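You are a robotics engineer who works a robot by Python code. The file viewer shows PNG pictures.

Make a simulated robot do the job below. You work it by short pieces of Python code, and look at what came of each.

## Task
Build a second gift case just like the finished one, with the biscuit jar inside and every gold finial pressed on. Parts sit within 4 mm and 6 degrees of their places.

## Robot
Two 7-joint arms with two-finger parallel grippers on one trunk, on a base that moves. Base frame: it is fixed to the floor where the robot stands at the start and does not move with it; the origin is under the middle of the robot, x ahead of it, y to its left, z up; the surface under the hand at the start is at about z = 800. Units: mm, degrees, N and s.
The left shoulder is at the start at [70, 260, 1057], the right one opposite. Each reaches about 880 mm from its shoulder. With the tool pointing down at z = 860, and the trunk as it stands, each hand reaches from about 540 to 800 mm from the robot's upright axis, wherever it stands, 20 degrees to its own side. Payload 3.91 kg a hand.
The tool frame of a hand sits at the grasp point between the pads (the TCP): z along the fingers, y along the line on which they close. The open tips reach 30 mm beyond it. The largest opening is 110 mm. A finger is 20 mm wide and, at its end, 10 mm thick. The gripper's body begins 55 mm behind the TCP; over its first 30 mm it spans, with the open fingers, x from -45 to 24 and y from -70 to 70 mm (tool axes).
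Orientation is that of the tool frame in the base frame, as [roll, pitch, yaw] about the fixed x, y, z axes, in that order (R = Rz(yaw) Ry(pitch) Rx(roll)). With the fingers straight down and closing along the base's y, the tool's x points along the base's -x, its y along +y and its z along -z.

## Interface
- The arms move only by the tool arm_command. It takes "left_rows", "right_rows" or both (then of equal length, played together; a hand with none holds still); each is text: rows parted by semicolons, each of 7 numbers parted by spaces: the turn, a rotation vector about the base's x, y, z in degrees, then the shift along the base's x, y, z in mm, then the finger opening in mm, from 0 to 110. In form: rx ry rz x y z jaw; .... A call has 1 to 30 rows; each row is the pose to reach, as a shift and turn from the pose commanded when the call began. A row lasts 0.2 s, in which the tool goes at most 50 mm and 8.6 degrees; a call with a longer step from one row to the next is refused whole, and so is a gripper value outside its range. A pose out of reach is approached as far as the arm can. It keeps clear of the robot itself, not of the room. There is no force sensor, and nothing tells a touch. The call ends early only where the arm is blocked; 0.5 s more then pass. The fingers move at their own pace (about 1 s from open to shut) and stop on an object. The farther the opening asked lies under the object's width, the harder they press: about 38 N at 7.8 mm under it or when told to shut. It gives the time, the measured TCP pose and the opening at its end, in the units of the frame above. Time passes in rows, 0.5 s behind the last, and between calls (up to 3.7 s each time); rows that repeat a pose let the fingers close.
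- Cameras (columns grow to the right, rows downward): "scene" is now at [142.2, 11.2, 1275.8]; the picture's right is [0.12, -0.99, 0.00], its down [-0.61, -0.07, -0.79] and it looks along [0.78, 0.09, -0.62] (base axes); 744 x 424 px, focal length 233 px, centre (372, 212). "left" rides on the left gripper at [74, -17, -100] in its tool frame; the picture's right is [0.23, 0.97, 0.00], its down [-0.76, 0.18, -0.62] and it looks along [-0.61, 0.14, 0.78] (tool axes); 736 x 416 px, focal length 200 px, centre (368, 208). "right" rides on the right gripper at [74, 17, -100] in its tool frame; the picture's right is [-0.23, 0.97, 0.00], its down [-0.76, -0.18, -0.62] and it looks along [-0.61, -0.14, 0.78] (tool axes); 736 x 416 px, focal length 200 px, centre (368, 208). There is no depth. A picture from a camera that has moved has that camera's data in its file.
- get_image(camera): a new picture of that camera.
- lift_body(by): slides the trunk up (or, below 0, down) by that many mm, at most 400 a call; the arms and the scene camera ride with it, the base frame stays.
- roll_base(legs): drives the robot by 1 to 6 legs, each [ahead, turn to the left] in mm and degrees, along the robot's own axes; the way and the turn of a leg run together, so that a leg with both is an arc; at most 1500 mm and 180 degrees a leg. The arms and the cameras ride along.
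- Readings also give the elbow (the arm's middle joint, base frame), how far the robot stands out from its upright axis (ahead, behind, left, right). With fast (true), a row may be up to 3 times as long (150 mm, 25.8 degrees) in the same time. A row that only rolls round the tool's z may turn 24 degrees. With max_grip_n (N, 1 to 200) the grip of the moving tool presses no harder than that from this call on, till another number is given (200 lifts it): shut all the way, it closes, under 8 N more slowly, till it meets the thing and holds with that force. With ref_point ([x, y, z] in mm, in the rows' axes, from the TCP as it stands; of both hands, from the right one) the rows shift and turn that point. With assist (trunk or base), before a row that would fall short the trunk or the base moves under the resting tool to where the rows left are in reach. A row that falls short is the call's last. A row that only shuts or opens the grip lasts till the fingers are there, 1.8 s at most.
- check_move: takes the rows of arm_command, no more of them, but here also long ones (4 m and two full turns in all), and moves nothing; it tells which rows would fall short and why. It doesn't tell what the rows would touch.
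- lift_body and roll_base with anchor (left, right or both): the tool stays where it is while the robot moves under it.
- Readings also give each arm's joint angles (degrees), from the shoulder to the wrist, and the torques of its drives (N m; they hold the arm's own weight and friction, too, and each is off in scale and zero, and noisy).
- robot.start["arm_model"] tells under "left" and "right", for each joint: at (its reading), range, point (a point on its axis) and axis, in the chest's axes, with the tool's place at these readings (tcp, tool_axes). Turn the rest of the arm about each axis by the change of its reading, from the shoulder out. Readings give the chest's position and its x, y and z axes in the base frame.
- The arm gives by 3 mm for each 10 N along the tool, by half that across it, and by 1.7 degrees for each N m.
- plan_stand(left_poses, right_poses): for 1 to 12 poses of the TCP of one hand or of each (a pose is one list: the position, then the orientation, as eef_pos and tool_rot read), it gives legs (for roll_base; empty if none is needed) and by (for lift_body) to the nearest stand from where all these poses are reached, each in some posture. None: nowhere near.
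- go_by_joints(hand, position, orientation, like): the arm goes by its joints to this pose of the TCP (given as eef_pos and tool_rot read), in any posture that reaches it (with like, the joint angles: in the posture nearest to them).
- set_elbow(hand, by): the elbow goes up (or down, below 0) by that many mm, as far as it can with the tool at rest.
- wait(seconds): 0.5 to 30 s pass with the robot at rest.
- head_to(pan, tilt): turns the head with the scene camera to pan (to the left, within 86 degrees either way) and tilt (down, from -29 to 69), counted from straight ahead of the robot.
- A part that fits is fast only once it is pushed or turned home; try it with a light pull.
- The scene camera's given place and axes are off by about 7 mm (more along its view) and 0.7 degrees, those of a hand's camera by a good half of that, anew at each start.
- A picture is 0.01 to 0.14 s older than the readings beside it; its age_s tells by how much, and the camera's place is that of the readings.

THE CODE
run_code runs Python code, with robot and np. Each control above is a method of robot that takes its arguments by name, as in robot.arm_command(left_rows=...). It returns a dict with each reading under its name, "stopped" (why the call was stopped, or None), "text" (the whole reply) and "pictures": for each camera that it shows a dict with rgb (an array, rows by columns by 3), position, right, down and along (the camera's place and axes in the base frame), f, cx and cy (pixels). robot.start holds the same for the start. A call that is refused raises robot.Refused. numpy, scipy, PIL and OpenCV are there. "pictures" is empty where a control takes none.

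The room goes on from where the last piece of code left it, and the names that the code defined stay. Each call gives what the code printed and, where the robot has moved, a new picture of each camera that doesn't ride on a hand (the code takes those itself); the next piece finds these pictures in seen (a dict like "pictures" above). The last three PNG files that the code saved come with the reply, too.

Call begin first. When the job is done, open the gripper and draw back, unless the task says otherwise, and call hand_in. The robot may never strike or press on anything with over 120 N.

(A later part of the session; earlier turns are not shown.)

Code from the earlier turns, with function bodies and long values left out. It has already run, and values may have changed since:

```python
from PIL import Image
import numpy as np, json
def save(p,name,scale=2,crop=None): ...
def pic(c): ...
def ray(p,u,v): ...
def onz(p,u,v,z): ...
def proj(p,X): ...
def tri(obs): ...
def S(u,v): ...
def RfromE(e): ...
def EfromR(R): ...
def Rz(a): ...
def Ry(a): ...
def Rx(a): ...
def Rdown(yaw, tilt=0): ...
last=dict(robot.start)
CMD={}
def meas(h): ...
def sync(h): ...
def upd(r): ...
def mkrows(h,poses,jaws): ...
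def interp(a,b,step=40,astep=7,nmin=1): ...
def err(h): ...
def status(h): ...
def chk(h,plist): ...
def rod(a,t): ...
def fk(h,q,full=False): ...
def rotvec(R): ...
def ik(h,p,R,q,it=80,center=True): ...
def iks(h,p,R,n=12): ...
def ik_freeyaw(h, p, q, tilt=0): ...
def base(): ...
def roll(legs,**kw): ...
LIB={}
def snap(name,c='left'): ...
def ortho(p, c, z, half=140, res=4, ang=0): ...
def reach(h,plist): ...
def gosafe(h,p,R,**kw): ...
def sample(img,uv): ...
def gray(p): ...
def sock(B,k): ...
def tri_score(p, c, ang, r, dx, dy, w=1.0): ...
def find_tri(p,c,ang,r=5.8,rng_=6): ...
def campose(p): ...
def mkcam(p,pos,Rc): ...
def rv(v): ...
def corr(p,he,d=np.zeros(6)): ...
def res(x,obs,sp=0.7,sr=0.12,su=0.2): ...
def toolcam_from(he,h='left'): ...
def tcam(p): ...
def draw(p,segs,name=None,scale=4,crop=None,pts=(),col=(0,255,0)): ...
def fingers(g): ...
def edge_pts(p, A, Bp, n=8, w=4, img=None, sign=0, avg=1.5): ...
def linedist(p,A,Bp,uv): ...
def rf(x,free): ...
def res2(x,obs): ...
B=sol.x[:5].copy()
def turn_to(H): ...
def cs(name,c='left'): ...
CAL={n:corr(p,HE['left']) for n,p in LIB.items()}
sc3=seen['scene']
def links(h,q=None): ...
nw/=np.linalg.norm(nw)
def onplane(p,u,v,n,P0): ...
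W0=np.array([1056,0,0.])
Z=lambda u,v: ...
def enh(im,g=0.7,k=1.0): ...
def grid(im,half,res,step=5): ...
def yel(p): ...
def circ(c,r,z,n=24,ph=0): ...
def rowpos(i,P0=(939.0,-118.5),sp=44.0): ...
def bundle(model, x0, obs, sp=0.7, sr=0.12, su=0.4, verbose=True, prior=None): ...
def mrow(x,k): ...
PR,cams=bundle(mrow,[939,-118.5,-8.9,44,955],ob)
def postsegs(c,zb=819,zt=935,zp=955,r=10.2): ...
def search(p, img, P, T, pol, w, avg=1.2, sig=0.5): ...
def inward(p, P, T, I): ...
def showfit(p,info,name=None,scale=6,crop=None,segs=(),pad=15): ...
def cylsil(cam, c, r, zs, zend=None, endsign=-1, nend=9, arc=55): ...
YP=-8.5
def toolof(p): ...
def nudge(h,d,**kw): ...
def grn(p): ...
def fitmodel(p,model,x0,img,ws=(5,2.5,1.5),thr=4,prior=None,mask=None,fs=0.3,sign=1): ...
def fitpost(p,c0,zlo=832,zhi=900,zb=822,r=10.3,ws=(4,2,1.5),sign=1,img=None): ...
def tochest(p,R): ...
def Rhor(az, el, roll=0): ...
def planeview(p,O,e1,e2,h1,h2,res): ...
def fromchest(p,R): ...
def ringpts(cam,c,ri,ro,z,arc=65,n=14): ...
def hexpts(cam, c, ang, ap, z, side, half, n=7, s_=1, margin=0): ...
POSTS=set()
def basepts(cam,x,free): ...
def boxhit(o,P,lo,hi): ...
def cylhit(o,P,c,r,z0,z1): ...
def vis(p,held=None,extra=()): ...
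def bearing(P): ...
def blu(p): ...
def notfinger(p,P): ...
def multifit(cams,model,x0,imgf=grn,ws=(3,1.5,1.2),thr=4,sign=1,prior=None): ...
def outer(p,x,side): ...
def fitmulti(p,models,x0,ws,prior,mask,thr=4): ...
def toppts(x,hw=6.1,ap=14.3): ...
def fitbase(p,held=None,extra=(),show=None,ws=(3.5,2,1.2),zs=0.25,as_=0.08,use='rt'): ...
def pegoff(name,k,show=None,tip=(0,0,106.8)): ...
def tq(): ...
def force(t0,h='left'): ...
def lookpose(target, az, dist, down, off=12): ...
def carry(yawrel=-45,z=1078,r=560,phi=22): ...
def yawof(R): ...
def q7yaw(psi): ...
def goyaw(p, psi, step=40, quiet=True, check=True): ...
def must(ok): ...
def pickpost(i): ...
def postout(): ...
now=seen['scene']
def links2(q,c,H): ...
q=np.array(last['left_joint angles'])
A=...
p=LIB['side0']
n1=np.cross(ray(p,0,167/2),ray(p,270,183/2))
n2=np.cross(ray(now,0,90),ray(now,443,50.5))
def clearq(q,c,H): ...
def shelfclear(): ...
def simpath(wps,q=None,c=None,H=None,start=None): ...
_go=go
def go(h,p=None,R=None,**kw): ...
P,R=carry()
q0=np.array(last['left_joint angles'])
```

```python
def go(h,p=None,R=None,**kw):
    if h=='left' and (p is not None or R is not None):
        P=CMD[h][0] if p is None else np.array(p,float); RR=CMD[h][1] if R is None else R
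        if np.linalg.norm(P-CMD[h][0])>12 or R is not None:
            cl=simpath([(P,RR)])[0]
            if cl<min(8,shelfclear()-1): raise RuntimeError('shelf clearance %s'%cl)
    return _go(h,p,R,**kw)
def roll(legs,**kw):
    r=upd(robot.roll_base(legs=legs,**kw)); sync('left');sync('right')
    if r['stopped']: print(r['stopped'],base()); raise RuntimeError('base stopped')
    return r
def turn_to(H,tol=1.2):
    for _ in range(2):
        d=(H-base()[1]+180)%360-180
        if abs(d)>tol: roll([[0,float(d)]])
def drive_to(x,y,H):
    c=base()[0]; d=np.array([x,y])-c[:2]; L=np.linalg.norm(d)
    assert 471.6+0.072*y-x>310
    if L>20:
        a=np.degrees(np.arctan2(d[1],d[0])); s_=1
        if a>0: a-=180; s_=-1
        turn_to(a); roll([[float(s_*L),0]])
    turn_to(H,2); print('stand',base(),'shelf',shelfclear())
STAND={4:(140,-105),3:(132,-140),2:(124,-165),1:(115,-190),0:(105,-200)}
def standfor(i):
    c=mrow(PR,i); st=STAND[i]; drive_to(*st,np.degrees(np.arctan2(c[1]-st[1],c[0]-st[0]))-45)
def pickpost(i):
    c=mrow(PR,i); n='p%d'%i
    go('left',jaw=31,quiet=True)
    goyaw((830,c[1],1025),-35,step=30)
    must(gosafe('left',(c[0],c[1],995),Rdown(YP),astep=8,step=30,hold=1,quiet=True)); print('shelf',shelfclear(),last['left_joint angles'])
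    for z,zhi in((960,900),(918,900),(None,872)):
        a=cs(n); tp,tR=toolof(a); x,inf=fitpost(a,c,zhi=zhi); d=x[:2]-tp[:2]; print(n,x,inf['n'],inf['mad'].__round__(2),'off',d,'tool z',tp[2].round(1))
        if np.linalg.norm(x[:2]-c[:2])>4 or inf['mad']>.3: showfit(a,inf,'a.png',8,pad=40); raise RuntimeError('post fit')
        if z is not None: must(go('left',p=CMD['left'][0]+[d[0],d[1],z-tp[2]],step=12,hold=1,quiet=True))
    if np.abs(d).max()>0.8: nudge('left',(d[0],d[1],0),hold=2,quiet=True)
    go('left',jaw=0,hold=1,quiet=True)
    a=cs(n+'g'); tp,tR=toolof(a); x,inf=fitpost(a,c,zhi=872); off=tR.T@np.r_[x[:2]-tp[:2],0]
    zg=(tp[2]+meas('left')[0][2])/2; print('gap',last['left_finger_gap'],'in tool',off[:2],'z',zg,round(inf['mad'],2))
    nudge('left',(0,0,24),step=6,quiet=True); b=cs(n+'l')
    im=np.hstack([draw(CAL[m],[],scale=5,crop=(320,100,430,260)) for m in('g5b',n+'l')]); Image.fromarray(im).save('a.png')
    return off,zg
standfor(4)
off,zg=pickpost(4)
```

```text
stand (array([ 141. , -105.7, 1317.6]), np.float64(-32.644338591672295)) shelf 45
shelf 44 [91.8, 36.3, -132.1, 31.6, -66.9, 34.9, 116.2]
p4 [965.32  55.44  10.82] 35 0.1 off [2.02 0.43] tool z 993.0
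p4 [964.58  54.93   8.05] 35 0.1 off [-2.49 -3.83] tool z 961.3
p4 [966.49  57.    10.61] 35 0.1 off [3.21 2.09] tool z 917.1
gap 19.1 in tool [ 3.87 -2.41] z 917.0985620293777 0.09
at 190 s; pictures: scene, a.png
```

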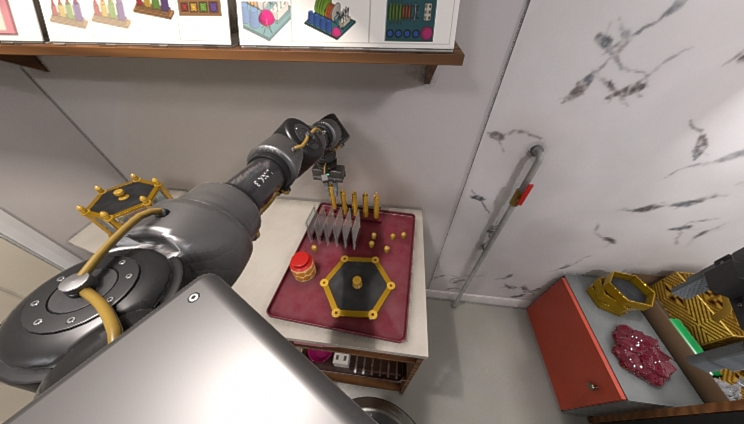

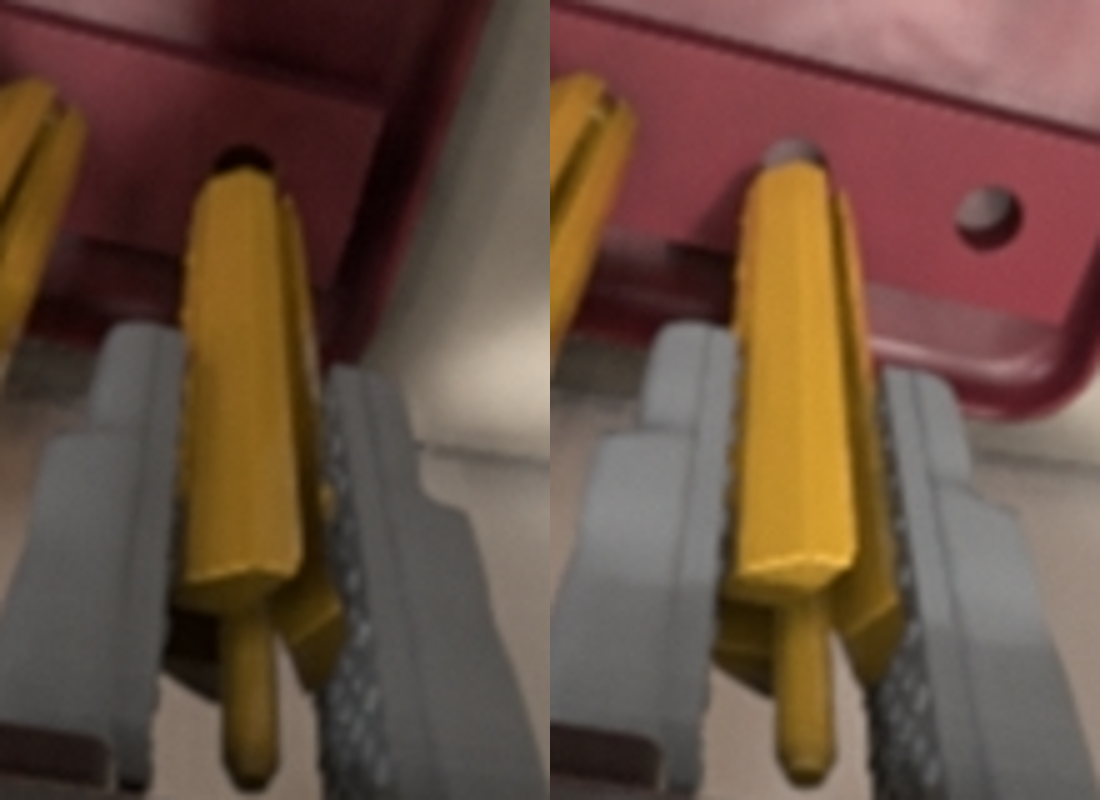

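```python
def fitpost(p,c0,zlo=832,zhi=900,zb=822,r=10.68):
    best=None
    for dx,dy in((0,0),(0,2),(0,-2),(2,0),(-2,0)):
        m=lambda x:cylsil(p['position'],x[:2],r,np.linspace(zlo,zhi,14),zb,arc=30,nend=9)
        x,inf=fitmodel(p,m,[c0[0]+dx,c0[1]+dy],grn(p),ws=(2.2,1.3,1.0),thr=2.5)
        sc_=(np.abs(inf['r'])<.4).sum()
        if best is None or sc_>best[0]: best=(sc_,x,inf)
    best[2]['good']=int(best[0]); return best[1],best[2]
for n in('h5','h5b','h5c','g5','p4','p4g'):
    a=CAL[n]; tp,tR=toolof(a); x,inf=fitpost(a,tp,zhi=872 if tp[2]<930 else 900); print(n,x,inf['good'],(tR.T@np.r_[x-tp[:2],0])[:2],tp[2])
def postout():
    p=CMD['left'][0]
    must(gosafe('left',(p[0],p[1],1040),CMD['left'][1],step=25,quiet=True)); print('shelf',shelfclear())
    goyaw((800,p[1],1042),-45,step=30); print('shelf',shelfclear())
    goyaw((740,p[1],1078),-60,step=30); print('shelf',shelfclear())
    P,R=carry(); goyaw(P,base()[1]-45)
postout()
```

```text
h5 [972.66 102.02] 34 [-2.78  1.28] 992.770760442833
h5b [972.11  99.85] 36 [ 0.17 -0.55] 960.2953262278891
h5c [971.69 100.35] 36 [0.46 0.18] 917.6340059400654
g5 [971.83 100.46] 34 [0.55 0.39] 917.4333908001344
numpy/_core/fromnumeric.py:3860: RuntimeWarning: Mean of empty slice.
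  return _methods._mean(a, axis=axis, dtype=dtype,
numpy/_core/_methods.py:144: RuntimeWarning: invalid value encountered in scalar divide
  ret = ret.dtype.type(ret / rcount)
p4 [966.59  56.99] 36 [-2.96  2.55] 917.0788192261253
p4g [966.18  57.48] 35 [1.92 0.33] 917.0971240587555
shelf 29
shelf 29
shelf 31
at 196 s; pictures: scene
```

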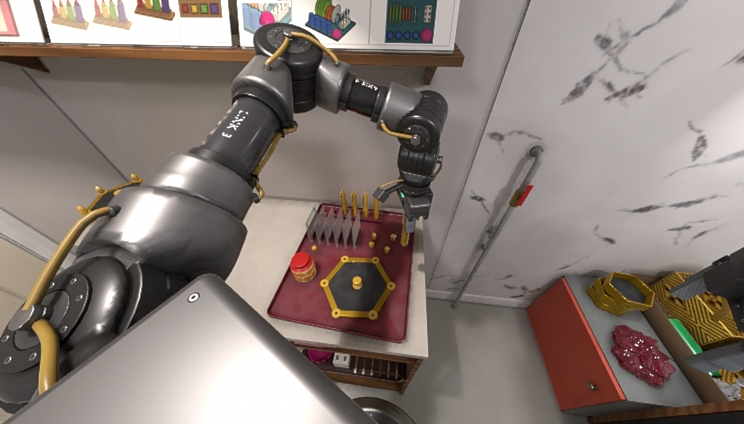

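```python
import warnings; warnings.filterwarnings('ignore')
BST=(160,230)
def placepost(k,off,zg,psi=None):
    tip=np.array([off[0]-.3,0,108.7+(zg-918.1)]); sk=sock(B,k); psi=B[3]+60*k-150 if psi is None else psi; n='s%d'%k
    drive_to(*BST,np.degrees(np.arctan2(sk[1]-BST[1],sk[0]-BST[0]))-37)
    T=sk[:2]-(Rdown(psi)@tip)[:2]
    goyaw((*T,1050 if T[0]>780 else 1078),psi); print('shelf',shelfclear(),last['left_joint angles'])
    must(gosafe('left',(*T,B[2]+tip[2]+12),Rdown(psi),step=25,hold=1,quiet=True))
    d=pegoff(n,k,tip=tip); assert np.linalg.norm(d[:2])<5
    nudge('left',(d[0],d[1],d[2]+5),step=4,hold=1,quiet=True)
    for it in range(4):
        d=pegoff(n,k,tip=tip)
        if np.linalg.norm(d[:2])<0.55 and it>0: break
        nudge('left',(d[0]*.8,d[1]*.8,max(d[2]+1.5,-2)),step=2,hold=1,quiet=True)
    t0=tq()
    nudge('left',(d[0]*.5,d[1]*.5,d[2]-5),step=2,hold=1,quiet=True); d=pegoff(n,k,tip=tip); F=force(t0); print('  F',F)
    if d[2]<3: raise RuntimeError('not entered')
    nudge('left',(d[0]*.6,d[1]*.6,-6),step=2,hold=1,quiet=True); d=pegoff(n,k,tip=tip); F=force(t0); print('  F',F)
    if d[2]<8: raise RuntimeError('stuck')
    nudge('left',(d[0]*.6,d[1]*.6,d[2]-13.2-4),step=2,hold=1,quiet=True); d=pegoff(n,k,tip=tip); F=force(t0); print('  F',F)
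    i1=draw(CAL[n],[],None,5,(310,100,430,260))
    if d[2]<12: Image.fromarray(i1).save('a.png'); raise RuntimeError('not seated')
    nudge('left',(0,0,3),hold=1,quiet=True)
    go('left',jaw=34,hold=2,quiet=True); i2=draw(cs(n+'r'),[],None,5,(310,100,430,260))
    p=CMD['left'][0]; must(go('left',p=(p[0],p[1],1005),step=15,quiet=True)); POSTS.add(k)
    i3=draw(cs(n+'u'),[],None,5,(310,60,430,220))
    Image.fromarray(np.hstack([i1,i2,i3])).save('a.png')
def leave():
    p=CMD['left'][0]; must(go('left',p=(p[0],p[1],max(p[2],1040)),quiet=True))
    P,R=carry(); goyaw(P,base()[1]-45)
placepost(1,(1.92,0.33),917.1)
```

```text
stand (array([ 159.6,  220.9, 1316.8]), np.float64(-10.032209152086562)) shelf 95
shelf 24 [107.3, 42.2, -128.5, 71.6, -68.3, 20.6, 5.9]
B [726.62 529.94 827.94 -33.14] 38 0.09 vision [  1.6    0.97 -13.04] reading [  0.78   1.9  -12.94] cmd z 947.0
B [724.93 530.97 827.15 -33.18] 36 0.08 vision [-0.19  0.74 -4.59] reading [-2.52 -0.3  -3.64] cmd z 938.9
B [725.12 530.49 827.34 -33.11] 36 0.01 vision [-0.28 -0.43 -2.76] reading [-0.42 -0.   -2.84] cmd z 936.9
B [725.99 530.01 827.16 -33.12] 35 0.08 vision [ 0.59 -0.56  4.83] reading [-0.06 -1.25  4.66] cmd z 929.2
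  F [ 0.67  0.64 -2.15]
B [726.2  529.98 826.49 -33.1 ] 32 0.06 vision [ 0.79  0.47 11.04] reading [-0.61  0.57 11.07] cmd z 923.2
  F [ 1.88  0.72 -1.72]
B [725.42 530.01 827.19 -33.04] 31 0.09 vision [ 0.73  0.53 12.63] reading [-0.46 -0.   12.86] cmd z 917.0
  F [  2.73  -0.33 -11.01]
at 220 s; pictures: scene, a.png
```

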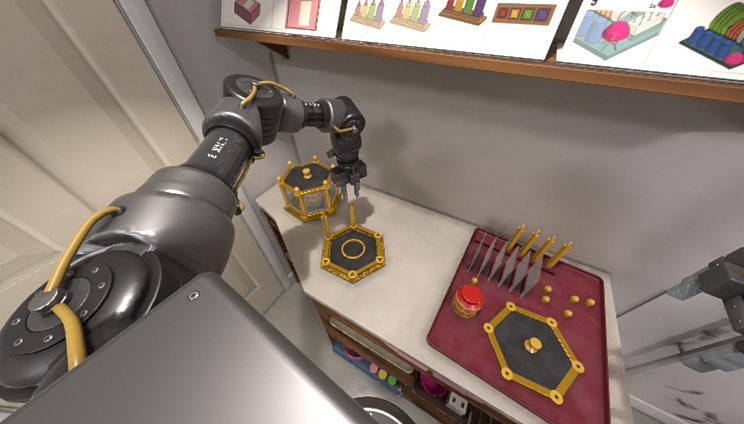

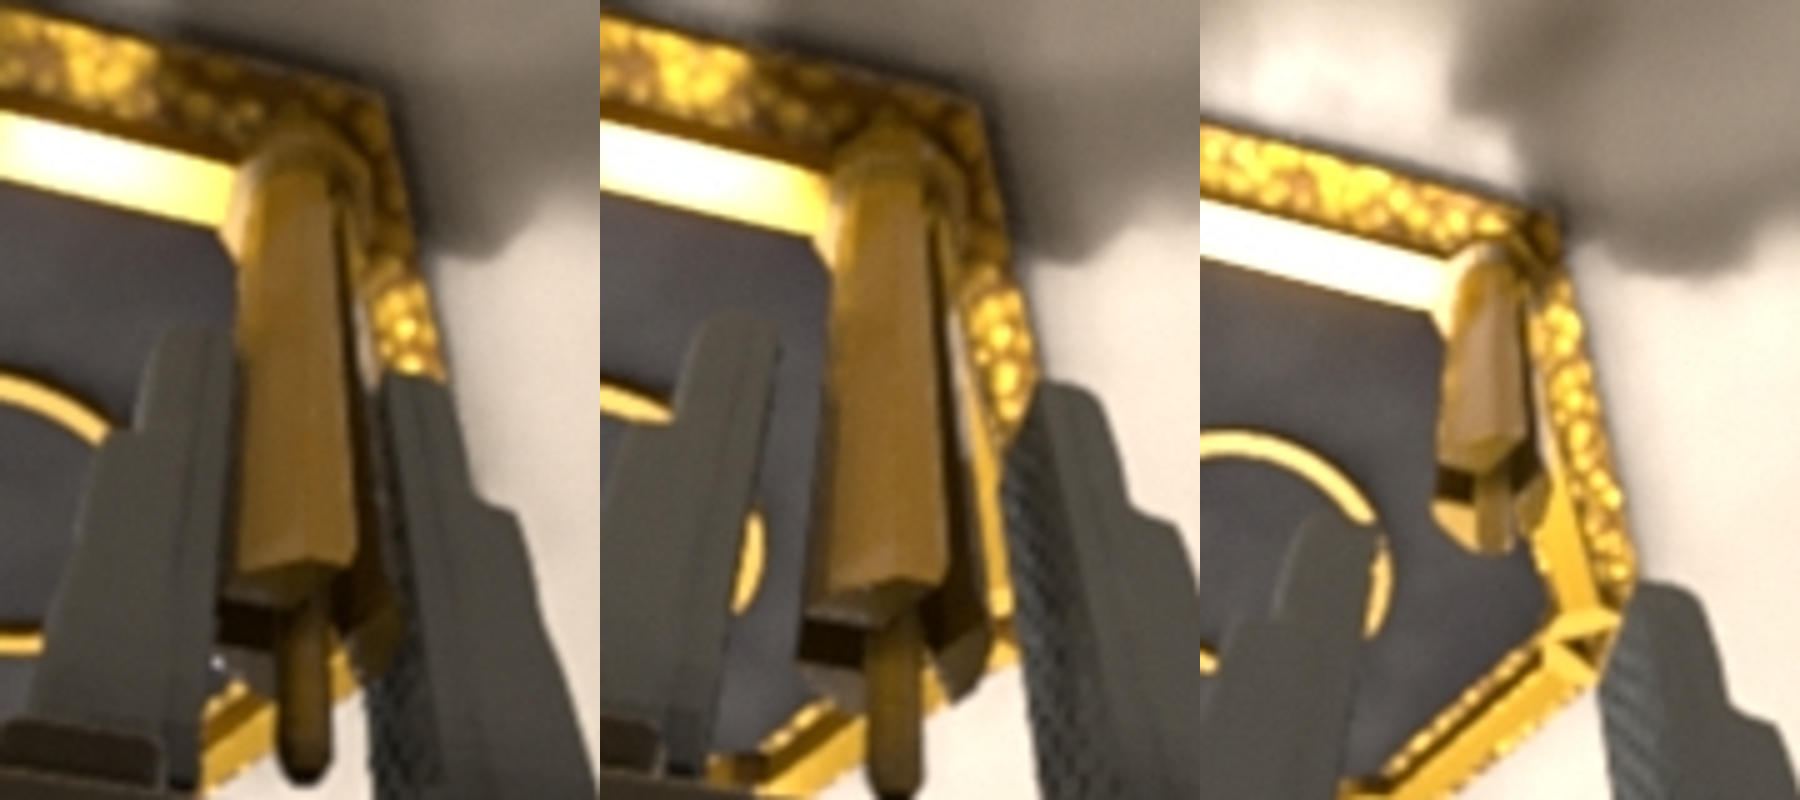

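```python
def pickpost(i):
    c=mrow(PR,i); n='p%d'%i
    go('left',jaw=31,quiet=True)
    goyaw((830,c[1],1025),-35,step=30)
    must(gosafe('left',(c[0],c[1],995),Rdown(YP),astep=8,step=30,hold=1,quiet=True)); print('shelf',shelfclear(),last['left_joint angles'])
    for z,zhi in((960,900),(918,900),(None,872)):
        a=cs(n+str(z)); tp,tR=toolof(a); x,inf=fitpost(a,c,zhi=zhi); d=x[:2]-tp[:2]; print(n,x,inf['good'],'off',d,'tool z',tp[2].round(1))
        if np.linalg.norm(x[:2]-c[:2])>4 or inf['good']<27: showfit(a,inf,'a.png',8,pad=40); raise RuntimeError('post fit')
        if z is not None: must(go('left',p=CMD['left'][0]+[d[0]*.85,d[1]*.85,z-tp[2]],step=12,hold=1,quiet=True))
    if np.abs(d).max()>0.9: nudge('left',(d[0]*.7,d[1]*.7,0),hold=2,quiet=True)
    go('left',jaw=0,hold=1,quiet=True)
    a=cs(n+'g'); tp,tR=toolof(a); x,inf=fitpost(a,tp,zhi=872); off=tR.T@np.r_[x[:2]-tp[:2],0]
    zg=(tp[2]+meas('left')[0][2])/2; print('gap',last['left_finger_gap'],'in tool',off[:2],'z',zg,inf['good'])
    nudge('left',(0,0,24),step=6,quiet=True); b=cs(n+'l')
    im=np.hstack([draw(CAL[m],[],scale=5,crop=(320,100,430,260)) for m in('g5b',n+'l')]); Image.fromarray(im).save('a.png')
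    return off,zg
leave(); standfor(3); off,zg=pickpost(3)
```

```text
stand (array([ 127.4, -140.6, 1317.7]), np.float64(-33.93956496110374)) shelf 53
shelf 48 [91.4, 36.0, -135.9, 29.9, -64.4, 38.8, 117.9]
p3 [959.53  12.63] 36 off [ 1.41 -0.03] tool z 994.7
p3 [959.54  13.14] 36 off [ 0.29 -0.55] tool z 960.5
p3 [958.93  14.15] 36 off [-0.75  1.8 ] tool z 918.1
gap 18.9 in tool [-0.55  0.47] z 918.5970139324704 34
at 244 s; pictures: scene, a.png
```

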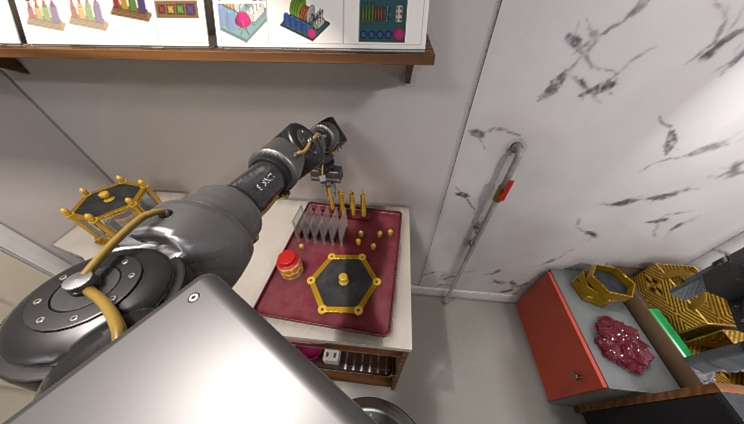

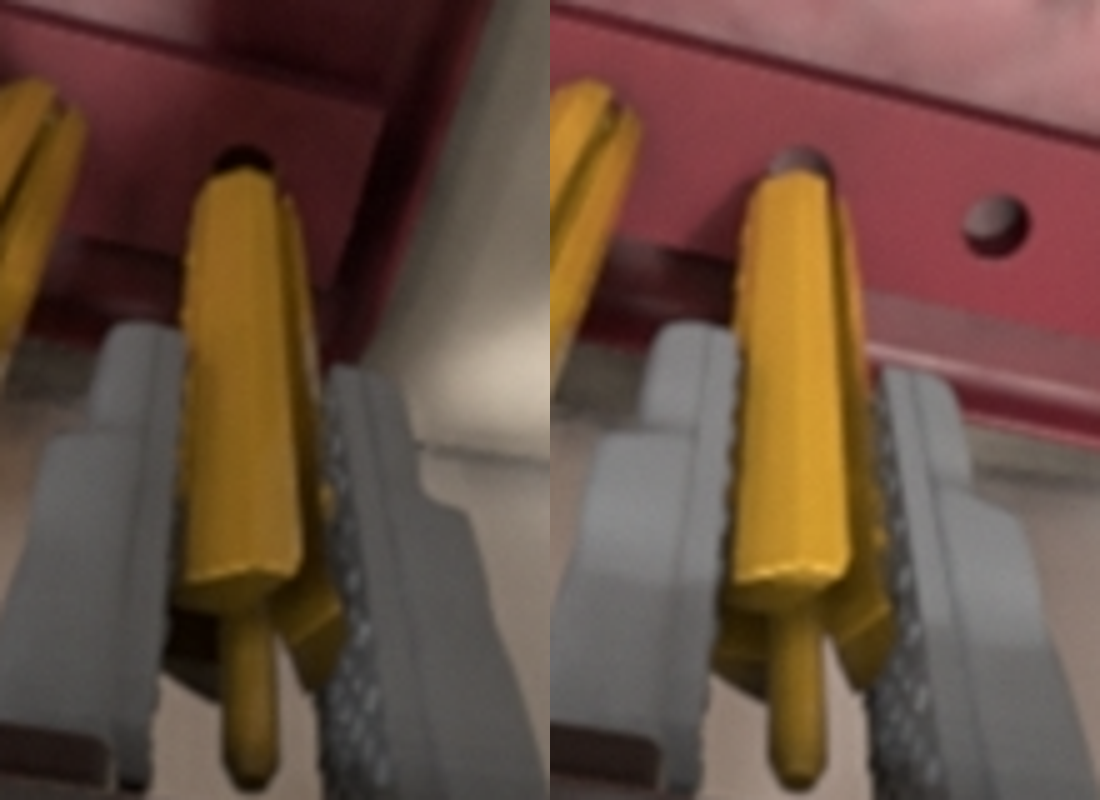

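```python
postout(); placepost(0,off,zg)
```

```text
shelf 34
shelf 34
shelf 29
stand (array([ 156. ,  231.7, 1316.4]), np.float64(-17.692066052275774)) shelf 86
shelf 23 [110.6, 44.8, -129.0, 87.3, -66.4, 15.3, -34.7]
B [724.97 528.55 828.05 -33.1 ] 38 0.07 vision [  1.93  -0.29 -13.14] reading [  0.85  -0.46 -12.85] cmd z 948.5
B [726.52 530.14 828.01 -33.11] 34 0.09 vision [ 0.14  0.57 -4.08] reading [-2.14  0.63 -3.55] cmd z 940.3
B [726.18 529.11 828.19 -33.14] 36 0.09 vision [-0.24  0.43 -1.46] reading [-1.84  0.53 -1.25] cmd z 938.3
B [725.1  530.61 827.31 -33.08] 35 0.09 vision [1.46 0.03 5.27] reading [-1.05 -0.26  4.75] cmd z 931.8
  F [-0.46 -1.22 -0.3 ]
B [724.62 529.09 827.25 -33.12] 32 0.08 vision [ 1.66 -0.51 10.68] reading [ 0.68 -1.11 10.64] cmd z 925.8
  F [ 3.03 -2.24 -1.5 ]
B [725.78 528.91 827.19 -33.07] 31 0.03 vision [ 1.47 -0.53 13.36] reading [ 0.47 -0.2  13.54] cmd z 919.3
  F [ 4.82 -2.62 -6.6 ]
at 274 s; pictures: scene, a.png
```

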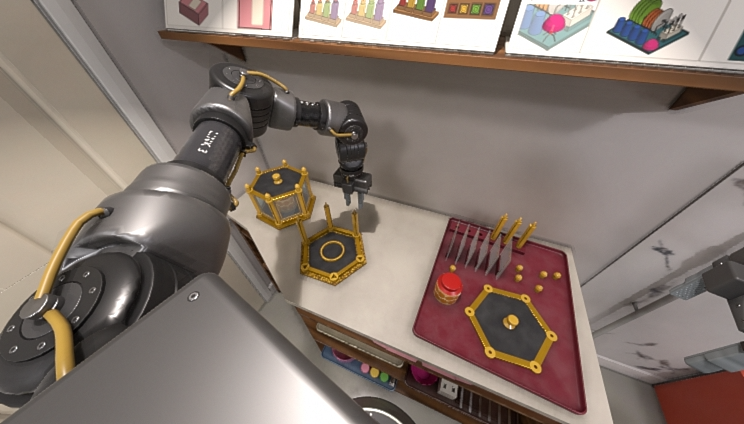

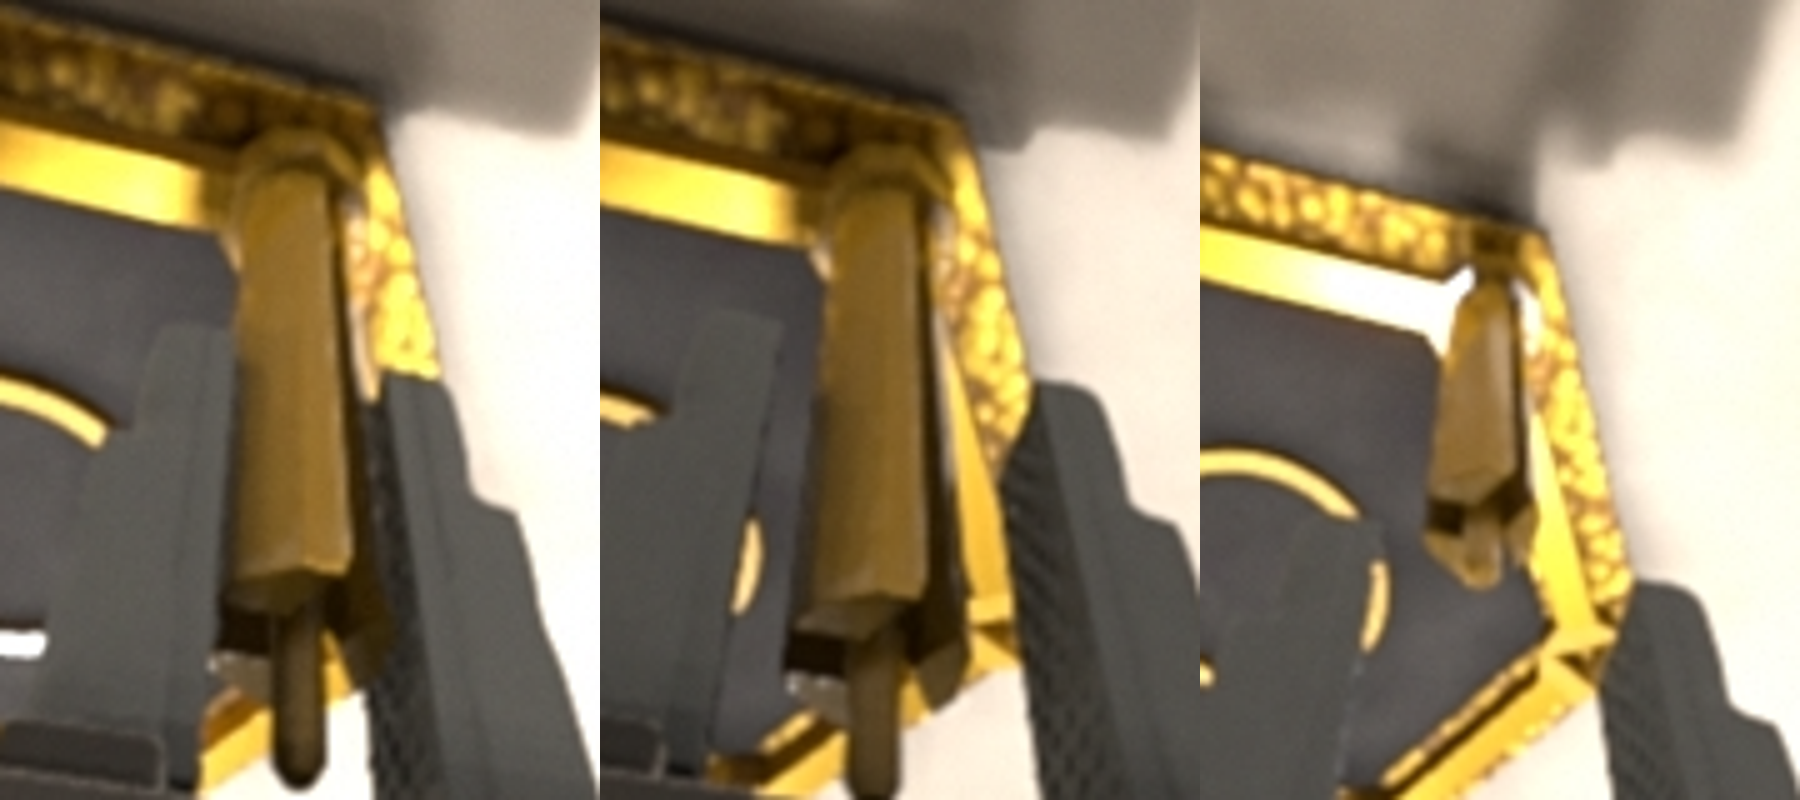

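```python
def placepost(k,off,zg,psi=None):
    tip=np.array([off[0]+.4,0,108.7+(zg-918.1)]); sk=sock(B,k); psi=B[3]+60*k-150 if psi is None else psi; n='s%d'%k
    drive_to(*BST,np.degrees(np.arctan2(sk[1]-BST[1],sk[0]-BST[0]))-35)
    T=sk[:2]-(Rdown(psi)@tip)[:2]
    goyaw((*T,1050 if T[0]>780 else 1078),psi); print('shelf',shelfclear(),last['left_joint angles'])
    must(gosafe('left',(*T,B[2]+tip[2]+12),Rdown(psi),step=25,hold=1,quiet=True))
    d=pegoff(n,k,tip=tip); assert np.linalg.norm(d[:2])<5
    nudge('left',(d[0],d[1],d[2]+5),step=4,hold=1,quiet=True)
    for it in range(4):
        d=pegoff(n,k,tip=tip)
        if np.linalg.norm(d[:2])<0.55 and it>0: break
        nudge('left',(d[0]*.8,d[1]*.8,max(d[2]+1.5,-2)),step=2,hold=1,quiet=True)
    t0=tq()
    nudge('left',(d[0]*.5,d[1]*.5,d[2]-5),step=2,hold=1,quiet=True); d=pegoff(n,k,tip=tip); F=force(t0); print('  F',F)
    if d[2]<3: raise RuntimeError('not entered')
    nudge('left',(0,0,-6),step=2,hold=1,quiet=True); d=pegoff(n,k,tip=tip); F=force(t0); print('  F',F)
    if d[2]<8: raise RuntimeError('stuck')
    nudge('left',(0,0,d[2]-13.2-4),step=2,hold=1,quiet=True); d=pegoff(n,k,tip=tip); F=force(t0); print('  F',F)
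    i1=draw(CAL[n],[],None,5,(310,100,430,260))
    if d[2]<12: Image.fromarray(i1).save('a.png'); raise RuntimeError('not seated')
    nudge('left',(0,0,3),hold=1,quiet=True)
    go('left',jaw=34,hold=2,quiet=True); i2=draw(cs(n+'r'),[],None,5,(310,100,430,260))
    p=CMD['left'][0]; must(go('left',p=(p[0],p[1],1005),step=15,quiet=True)); POSTS.add(k)
    i3=draw(cs(n+'u'),[],None,5,(310,60,430,220))
    Image.fromarray(np.hstack([i1,i2,i3])).save('b.png')
leave(); standfor(2); off,zg=pickpost(2)
assert 18<last['left_finger_gap']<20
postout(); placepost(3,off,zg)
```

```text
stand (array([ 121.9, -181.9, 1315.6]), np.float64(-35.59096130633844)) shelf 53
shelf 51 [90.3, 39.4, -128.6, 30.1, -68.6, 32.6, 113.8]
p2 [952.9  -30.37] 34 off [0.75 1.96] tool z 992.3
p2 [954.32 -29.19] 35 off [ 1.23 -1.22] tool z 962.5
p2 [954.1  -29.68] 36 off [ 0.54 -0.24] tool z 918.7
gap 19.1 in tool [-0.71  0.51] z 917.7767194980987 34
shelf 28
shelf 35
shelf 27
stand (array([ 165.5,  227.4, 1318.6]), np.float64(3.497345695531364)) shelf 130
shelf 167 [111.8, 44.9, -120.1, 111.6, -71.2, 9.1, 147.5]
B [725.43 530.9  827.38 -33.11] 37 0.09 vision [  2.87   0.69 -11.68] reading [  2.14   0.62 -11.57] cmd z 947.6
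B [724.48 529.62 827.53 -33.12] 36 0.1 vision [-0.31  0.37 -5.55] reading [-0.66  0.92 -4.87] cmd z 941.0
B [723.67 530.76 827.24 -33.12] 36 0.09 vision [-0.31 -0.97 -2.86] reading [-0.36 -1.18 -3.17] cmd z 939.0
B [725.3  530.93 827.72 -33.16] 36 0.09 vision [ 0.03  0.4  -2.1 ] reading [ 0.03  0.11 -0.77] cmd z 937.6
B [724.18 532.09 828.46 -32.99] 33 0.09 vision [-0.51  0.81  5.92] reading [-0.46  0.72  6.73] cmd z 930.5
  F [-0.32  0.17 -0.34]
B [724.48 529.36 827.28 -33.09] 31 0.01 vision [-1.7   0.08 11.75] reading [-0.66 -0.3  11.83] cmd z 924.5
  F [-0.26 -0.11  1.61]
B [724.82 531.21 827.83 -33.02] 30 0.01 vision [-1.92  0.03 13.5 ] reading [-2.13 -0.18 12.93] cmd z 919.0
  F [-1.04  0.96 -6.85]
at 331 s; pictures: scene, a.png, b.png
```

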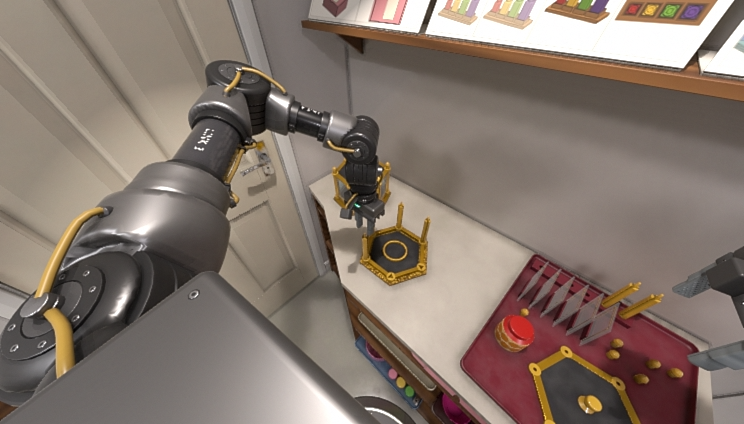

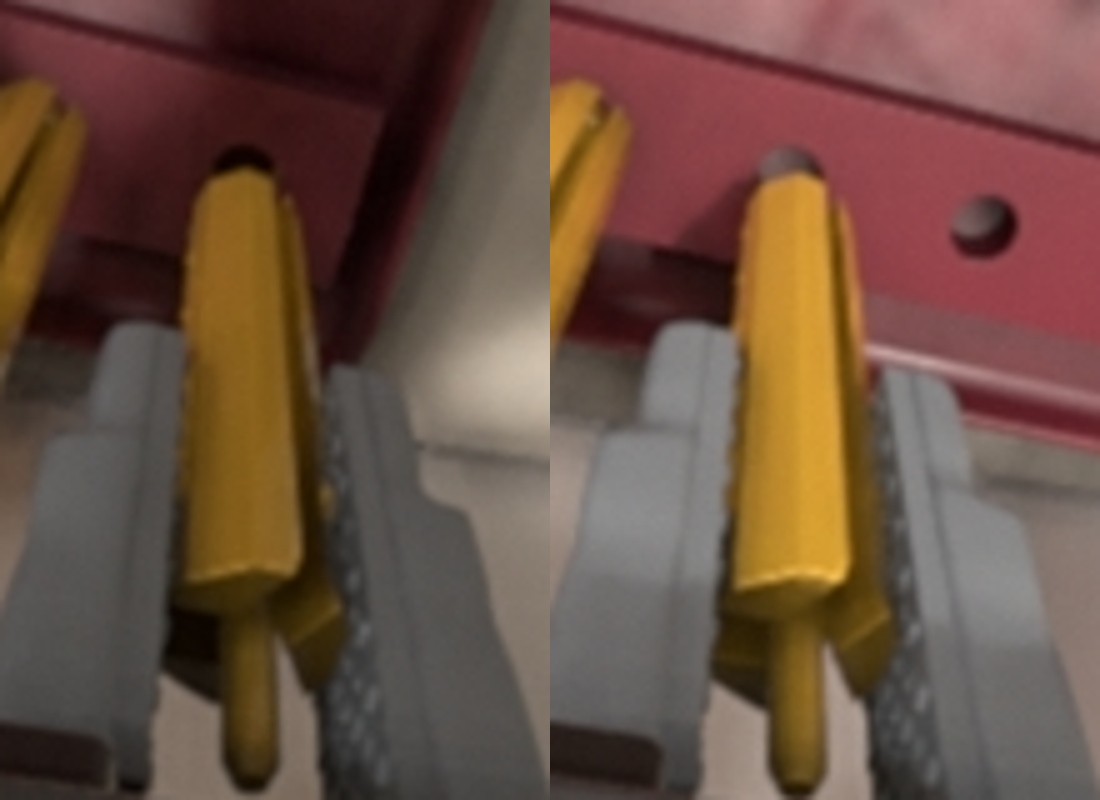

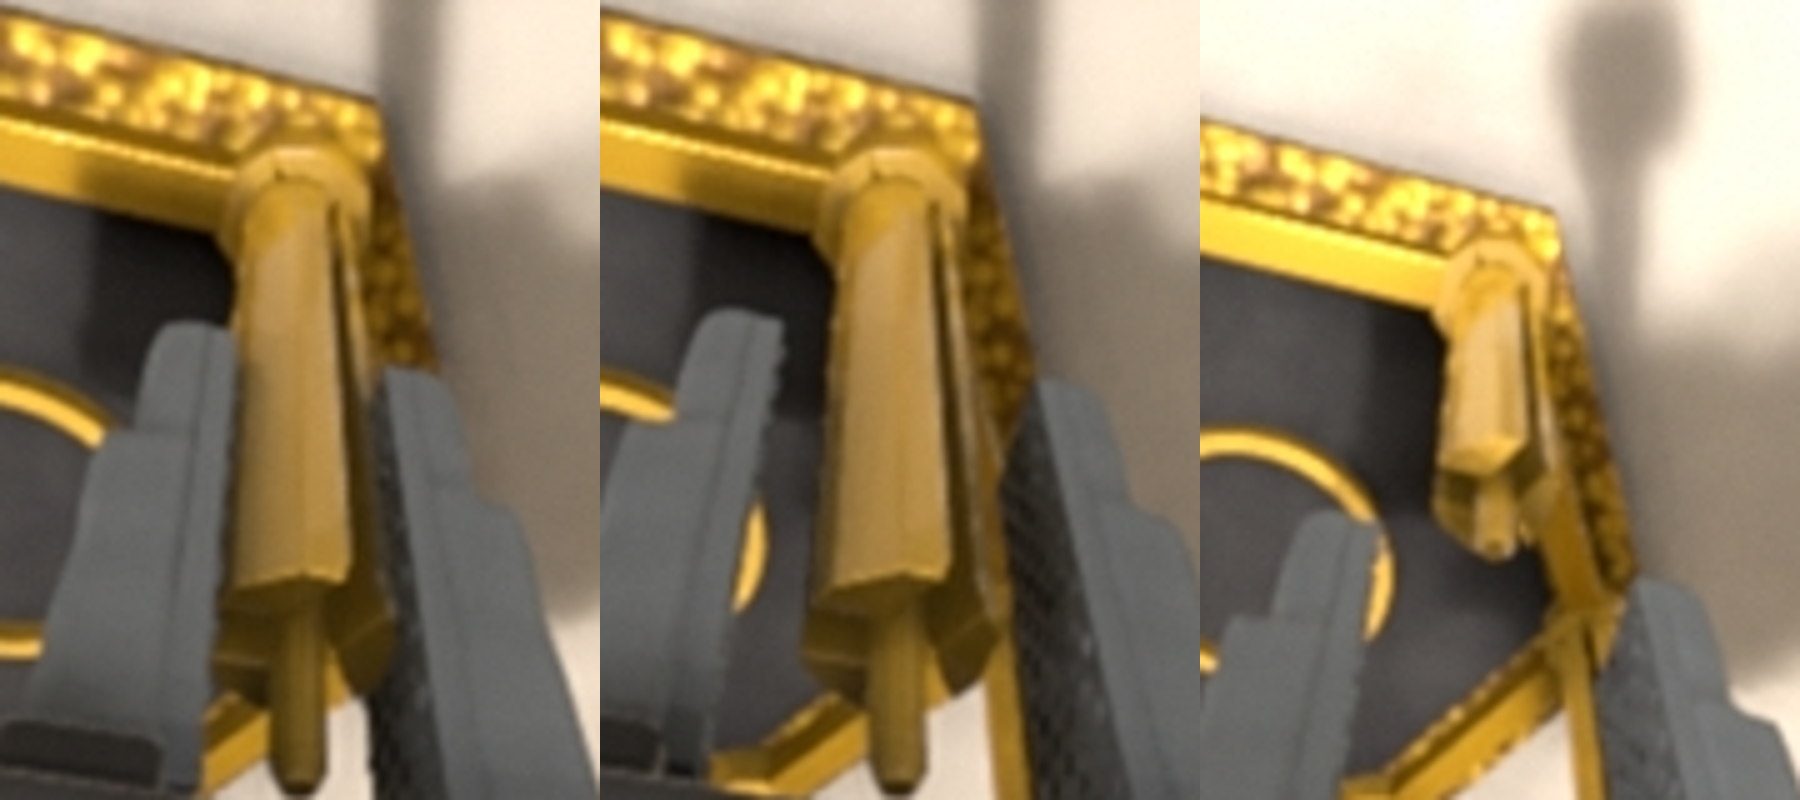

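```python
leave(); standfor(1); off,zg=pickpost(1)
assert 18<last['left_finger_gap']<20
postout(); placepost(4,off,zg)
```

```text
stand (array([ 116.3, -184.8, 1310.7]), np.float64(-36.596036859867056)) shelf 56
shelf 55 [95.0, 38.7, -133.5, 37.3, -66.3, 33.8, 122.4]
p1 [946.42 -74.88] 34 off [ 0.97 -1.05] tool z 997.0
p1 [946.99 -74.19] 36 off [0.49 0.9 ] tool z 958.7
p1 [946.24 -73.85] 36 off [-1.74  1.21] tool z 917.7
gap 18.8 in tool [1.21 0.27] z 917.8222347056721 35
shelf 25
shelf 32
shelf 28
stand (array([ 161. ,  244.1, 1311.4]), np.float64(-6.799540253079301)) shelf 100
shelf 177 [117.2, 41.6, -123.6, 126.0, -66.3, 7.3, -126.3]
B [724.07 529.27 827.49 -33.13] 39 0.09 vision [ -0.11  -4.15 -11.28] reading [ -1.35  -3.98 -10.82] cmd z 947.7
B [723.88 529.83 828.22 -33.08] 36 0.09 vision [-0.09  0.96 -3.72] reading [-0.55  1.22 -4.52] cmd z 941.4
B [723.49 530.48 828.06 -33.15] 36 0.09 vision [-0.34  1.35 -2.68] reading [-0.69  0.77 -2.62] cmd z 939.4
B [724.04 529.85 828.46 -33.18] 36 0.09 vision [ 0.19  0.43 -1.64] reading [ 0.31 -0.43 -3.12] cmd z 938.2
B [724.2  530.2  827.91 -33.17] 35 0.09 vision [0.55 0.59 3.71] reading [0.21 1.07 3.38] cmd z 931.6
  F [-0.32 -0.53  0.2 ]
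B [723.98 529.81 827.67 -33.18] 33 0.1 vision [0.01 0.13 8.62] reading [-0.79  0.57  8.38] cmd z 925.6
  F [ 0.01 -0.53 -1.53]
B [723.79 530.65 827.21 -33.15] 31 0.09 vision [-0.11  0.02 12.57] reading [-0.44  0.19 13.29] cmd z 917.0
  F [ -1.6   -3.06 -12.31]
at 391 s; pictures: scene, a.png, b.png
```

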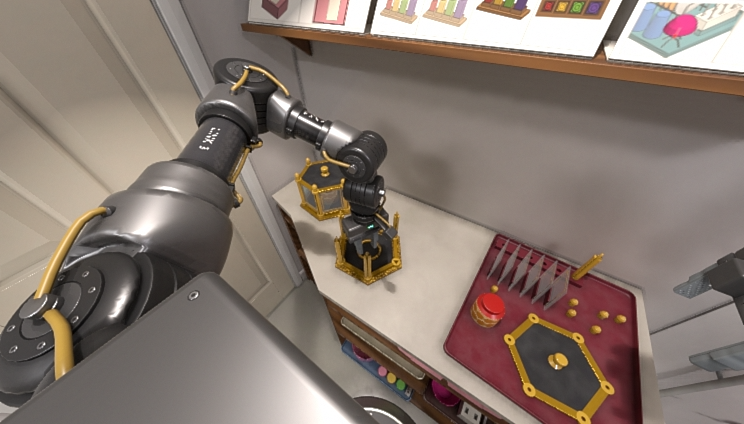

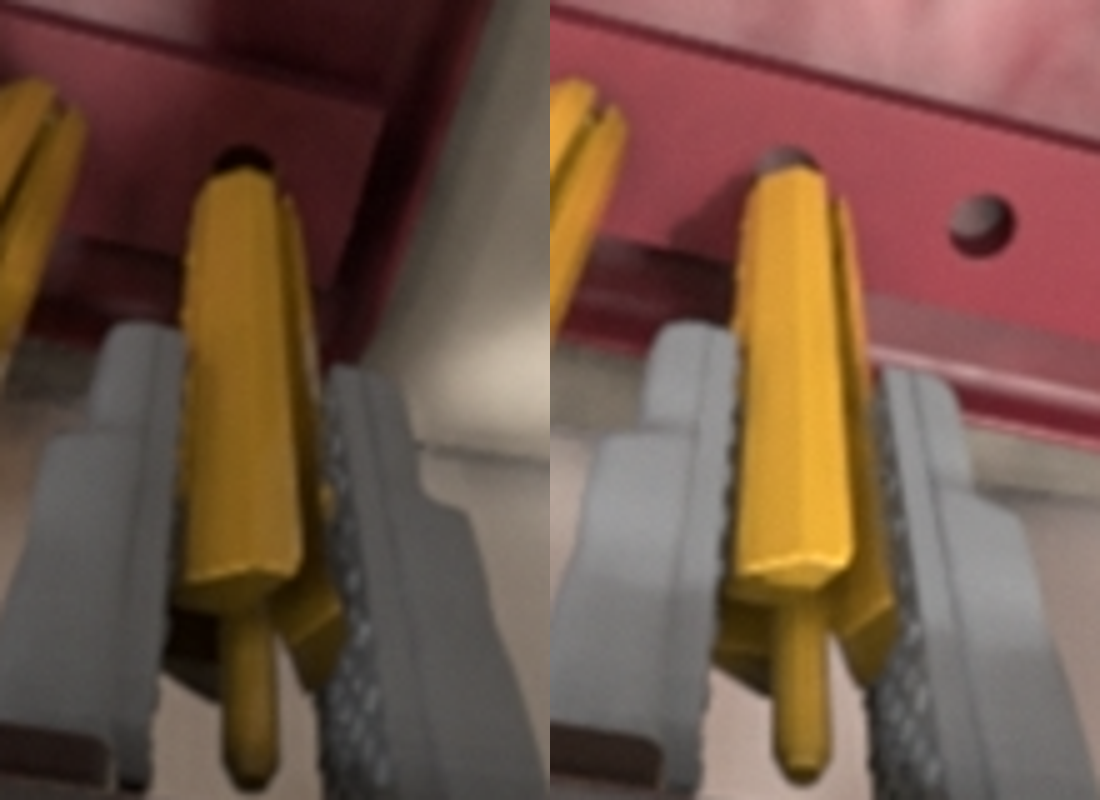

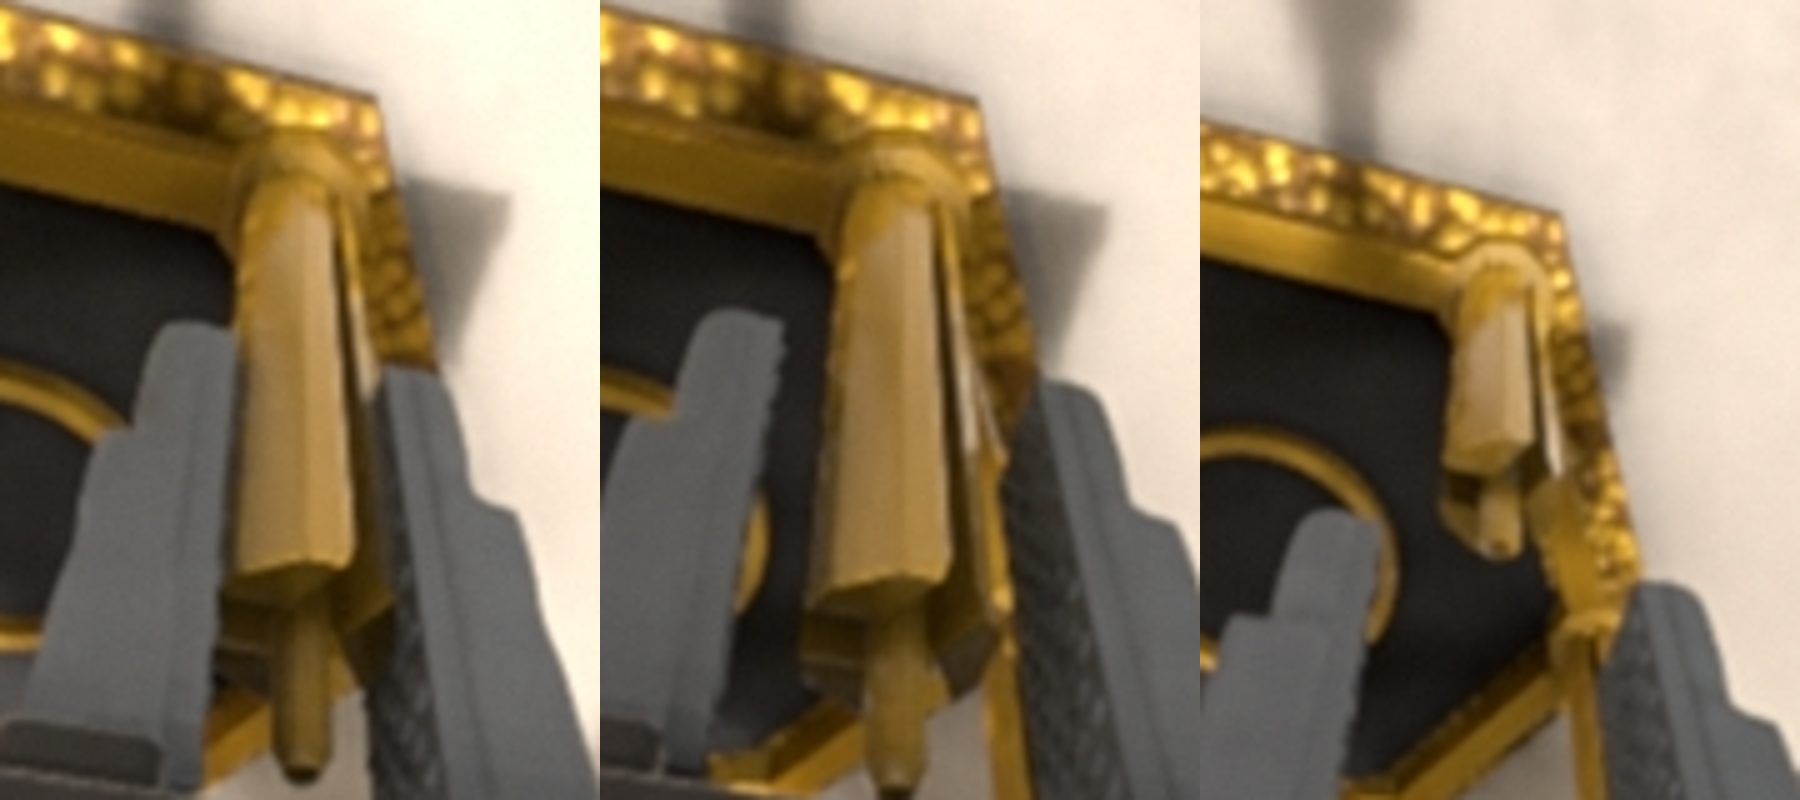

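```python
leave(); standfor(0); off,zg=pickpost(0)
assert 18<last['left_finger_gap']<20
postout(); placepost(5,off,zg)
```

```text
stand (array([ 101.4, -196.9, 1311.6]), np.float64(-39.40429738642631)) shelf 62
shelf 58 [94.0, 38.1, -134.5, 34.3, -66.1, 35.7, 123.5]
p0 [ 939.99 -116.38] 36 off [1.81 2.65] tool z 995.7
p0 [ 940.28 -116.57] 36 off [-0.72 -0.9 ] tool z 960.8
p0 [ 939.76 -117.66] 36 off [-0.02 -0.42] tool z 916.4
gap 18.9 in tool [-0.    0.39] z 916.5885441669056 34
shelf 35
shelf 33
shelf 24
stand (array([ 154.3,  229.3, 1310.7]), np.float64(-16.009932328576085)) shelf 89
shelf 82 [117.5, 43.2, -128.1, 110.9, -66.0, 12.2, -73.7]
B [726.03 529.41 829.07 -33.1 ] 38 0.09 vision [ 4.31  1.31 -6.58] reading [ 2.96  2.28 -8.76] cmd z 946.4
B [725.24 528.59 827.14 -33.11] 35 0.1 vision [-2.02 -0.99 -8.21] reading [-2.88  0.2  -8.66] cmd z 944.9
B [724.84 529.34 826.96 -33.11] 36 0.1 vision [-0.7  -0.95 -6.53] reading [-1.48  0.4  -8.06] cmd z 942.9
B [724.01 530.12 827.67 -33.09] 36 0.1 vision [ 0.02  0.49 -4.99] reading [-1.48  0.2  -4.56] cmd z 940.9
B [724.9  528.82 826.96 -33.13] 33 0.09 vision [-0.63  0.3   5.22] reading [-0.8   0.83  4.84] cmd z 930.9
  F [-0.5  -0.64  0.04]
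B [725.44 528.95 826.96 -33.08] 29 0.09 vision [-0.4  -0.28 10.55] reading [-1.73 -0.69 11.14] cmd z 924.9
  F [ 0.42 -0.43  0.61]
B [723.9  529.72 827.39 -33.17] 29 0.1 vision [-0.3  -0.27 13.21] reading [-2.07  0.24 12.44] cmd z 918.2
  F [  0.8   -1.99 -10.76]
at 454 s; pictures: scene, a.png, b.png
```

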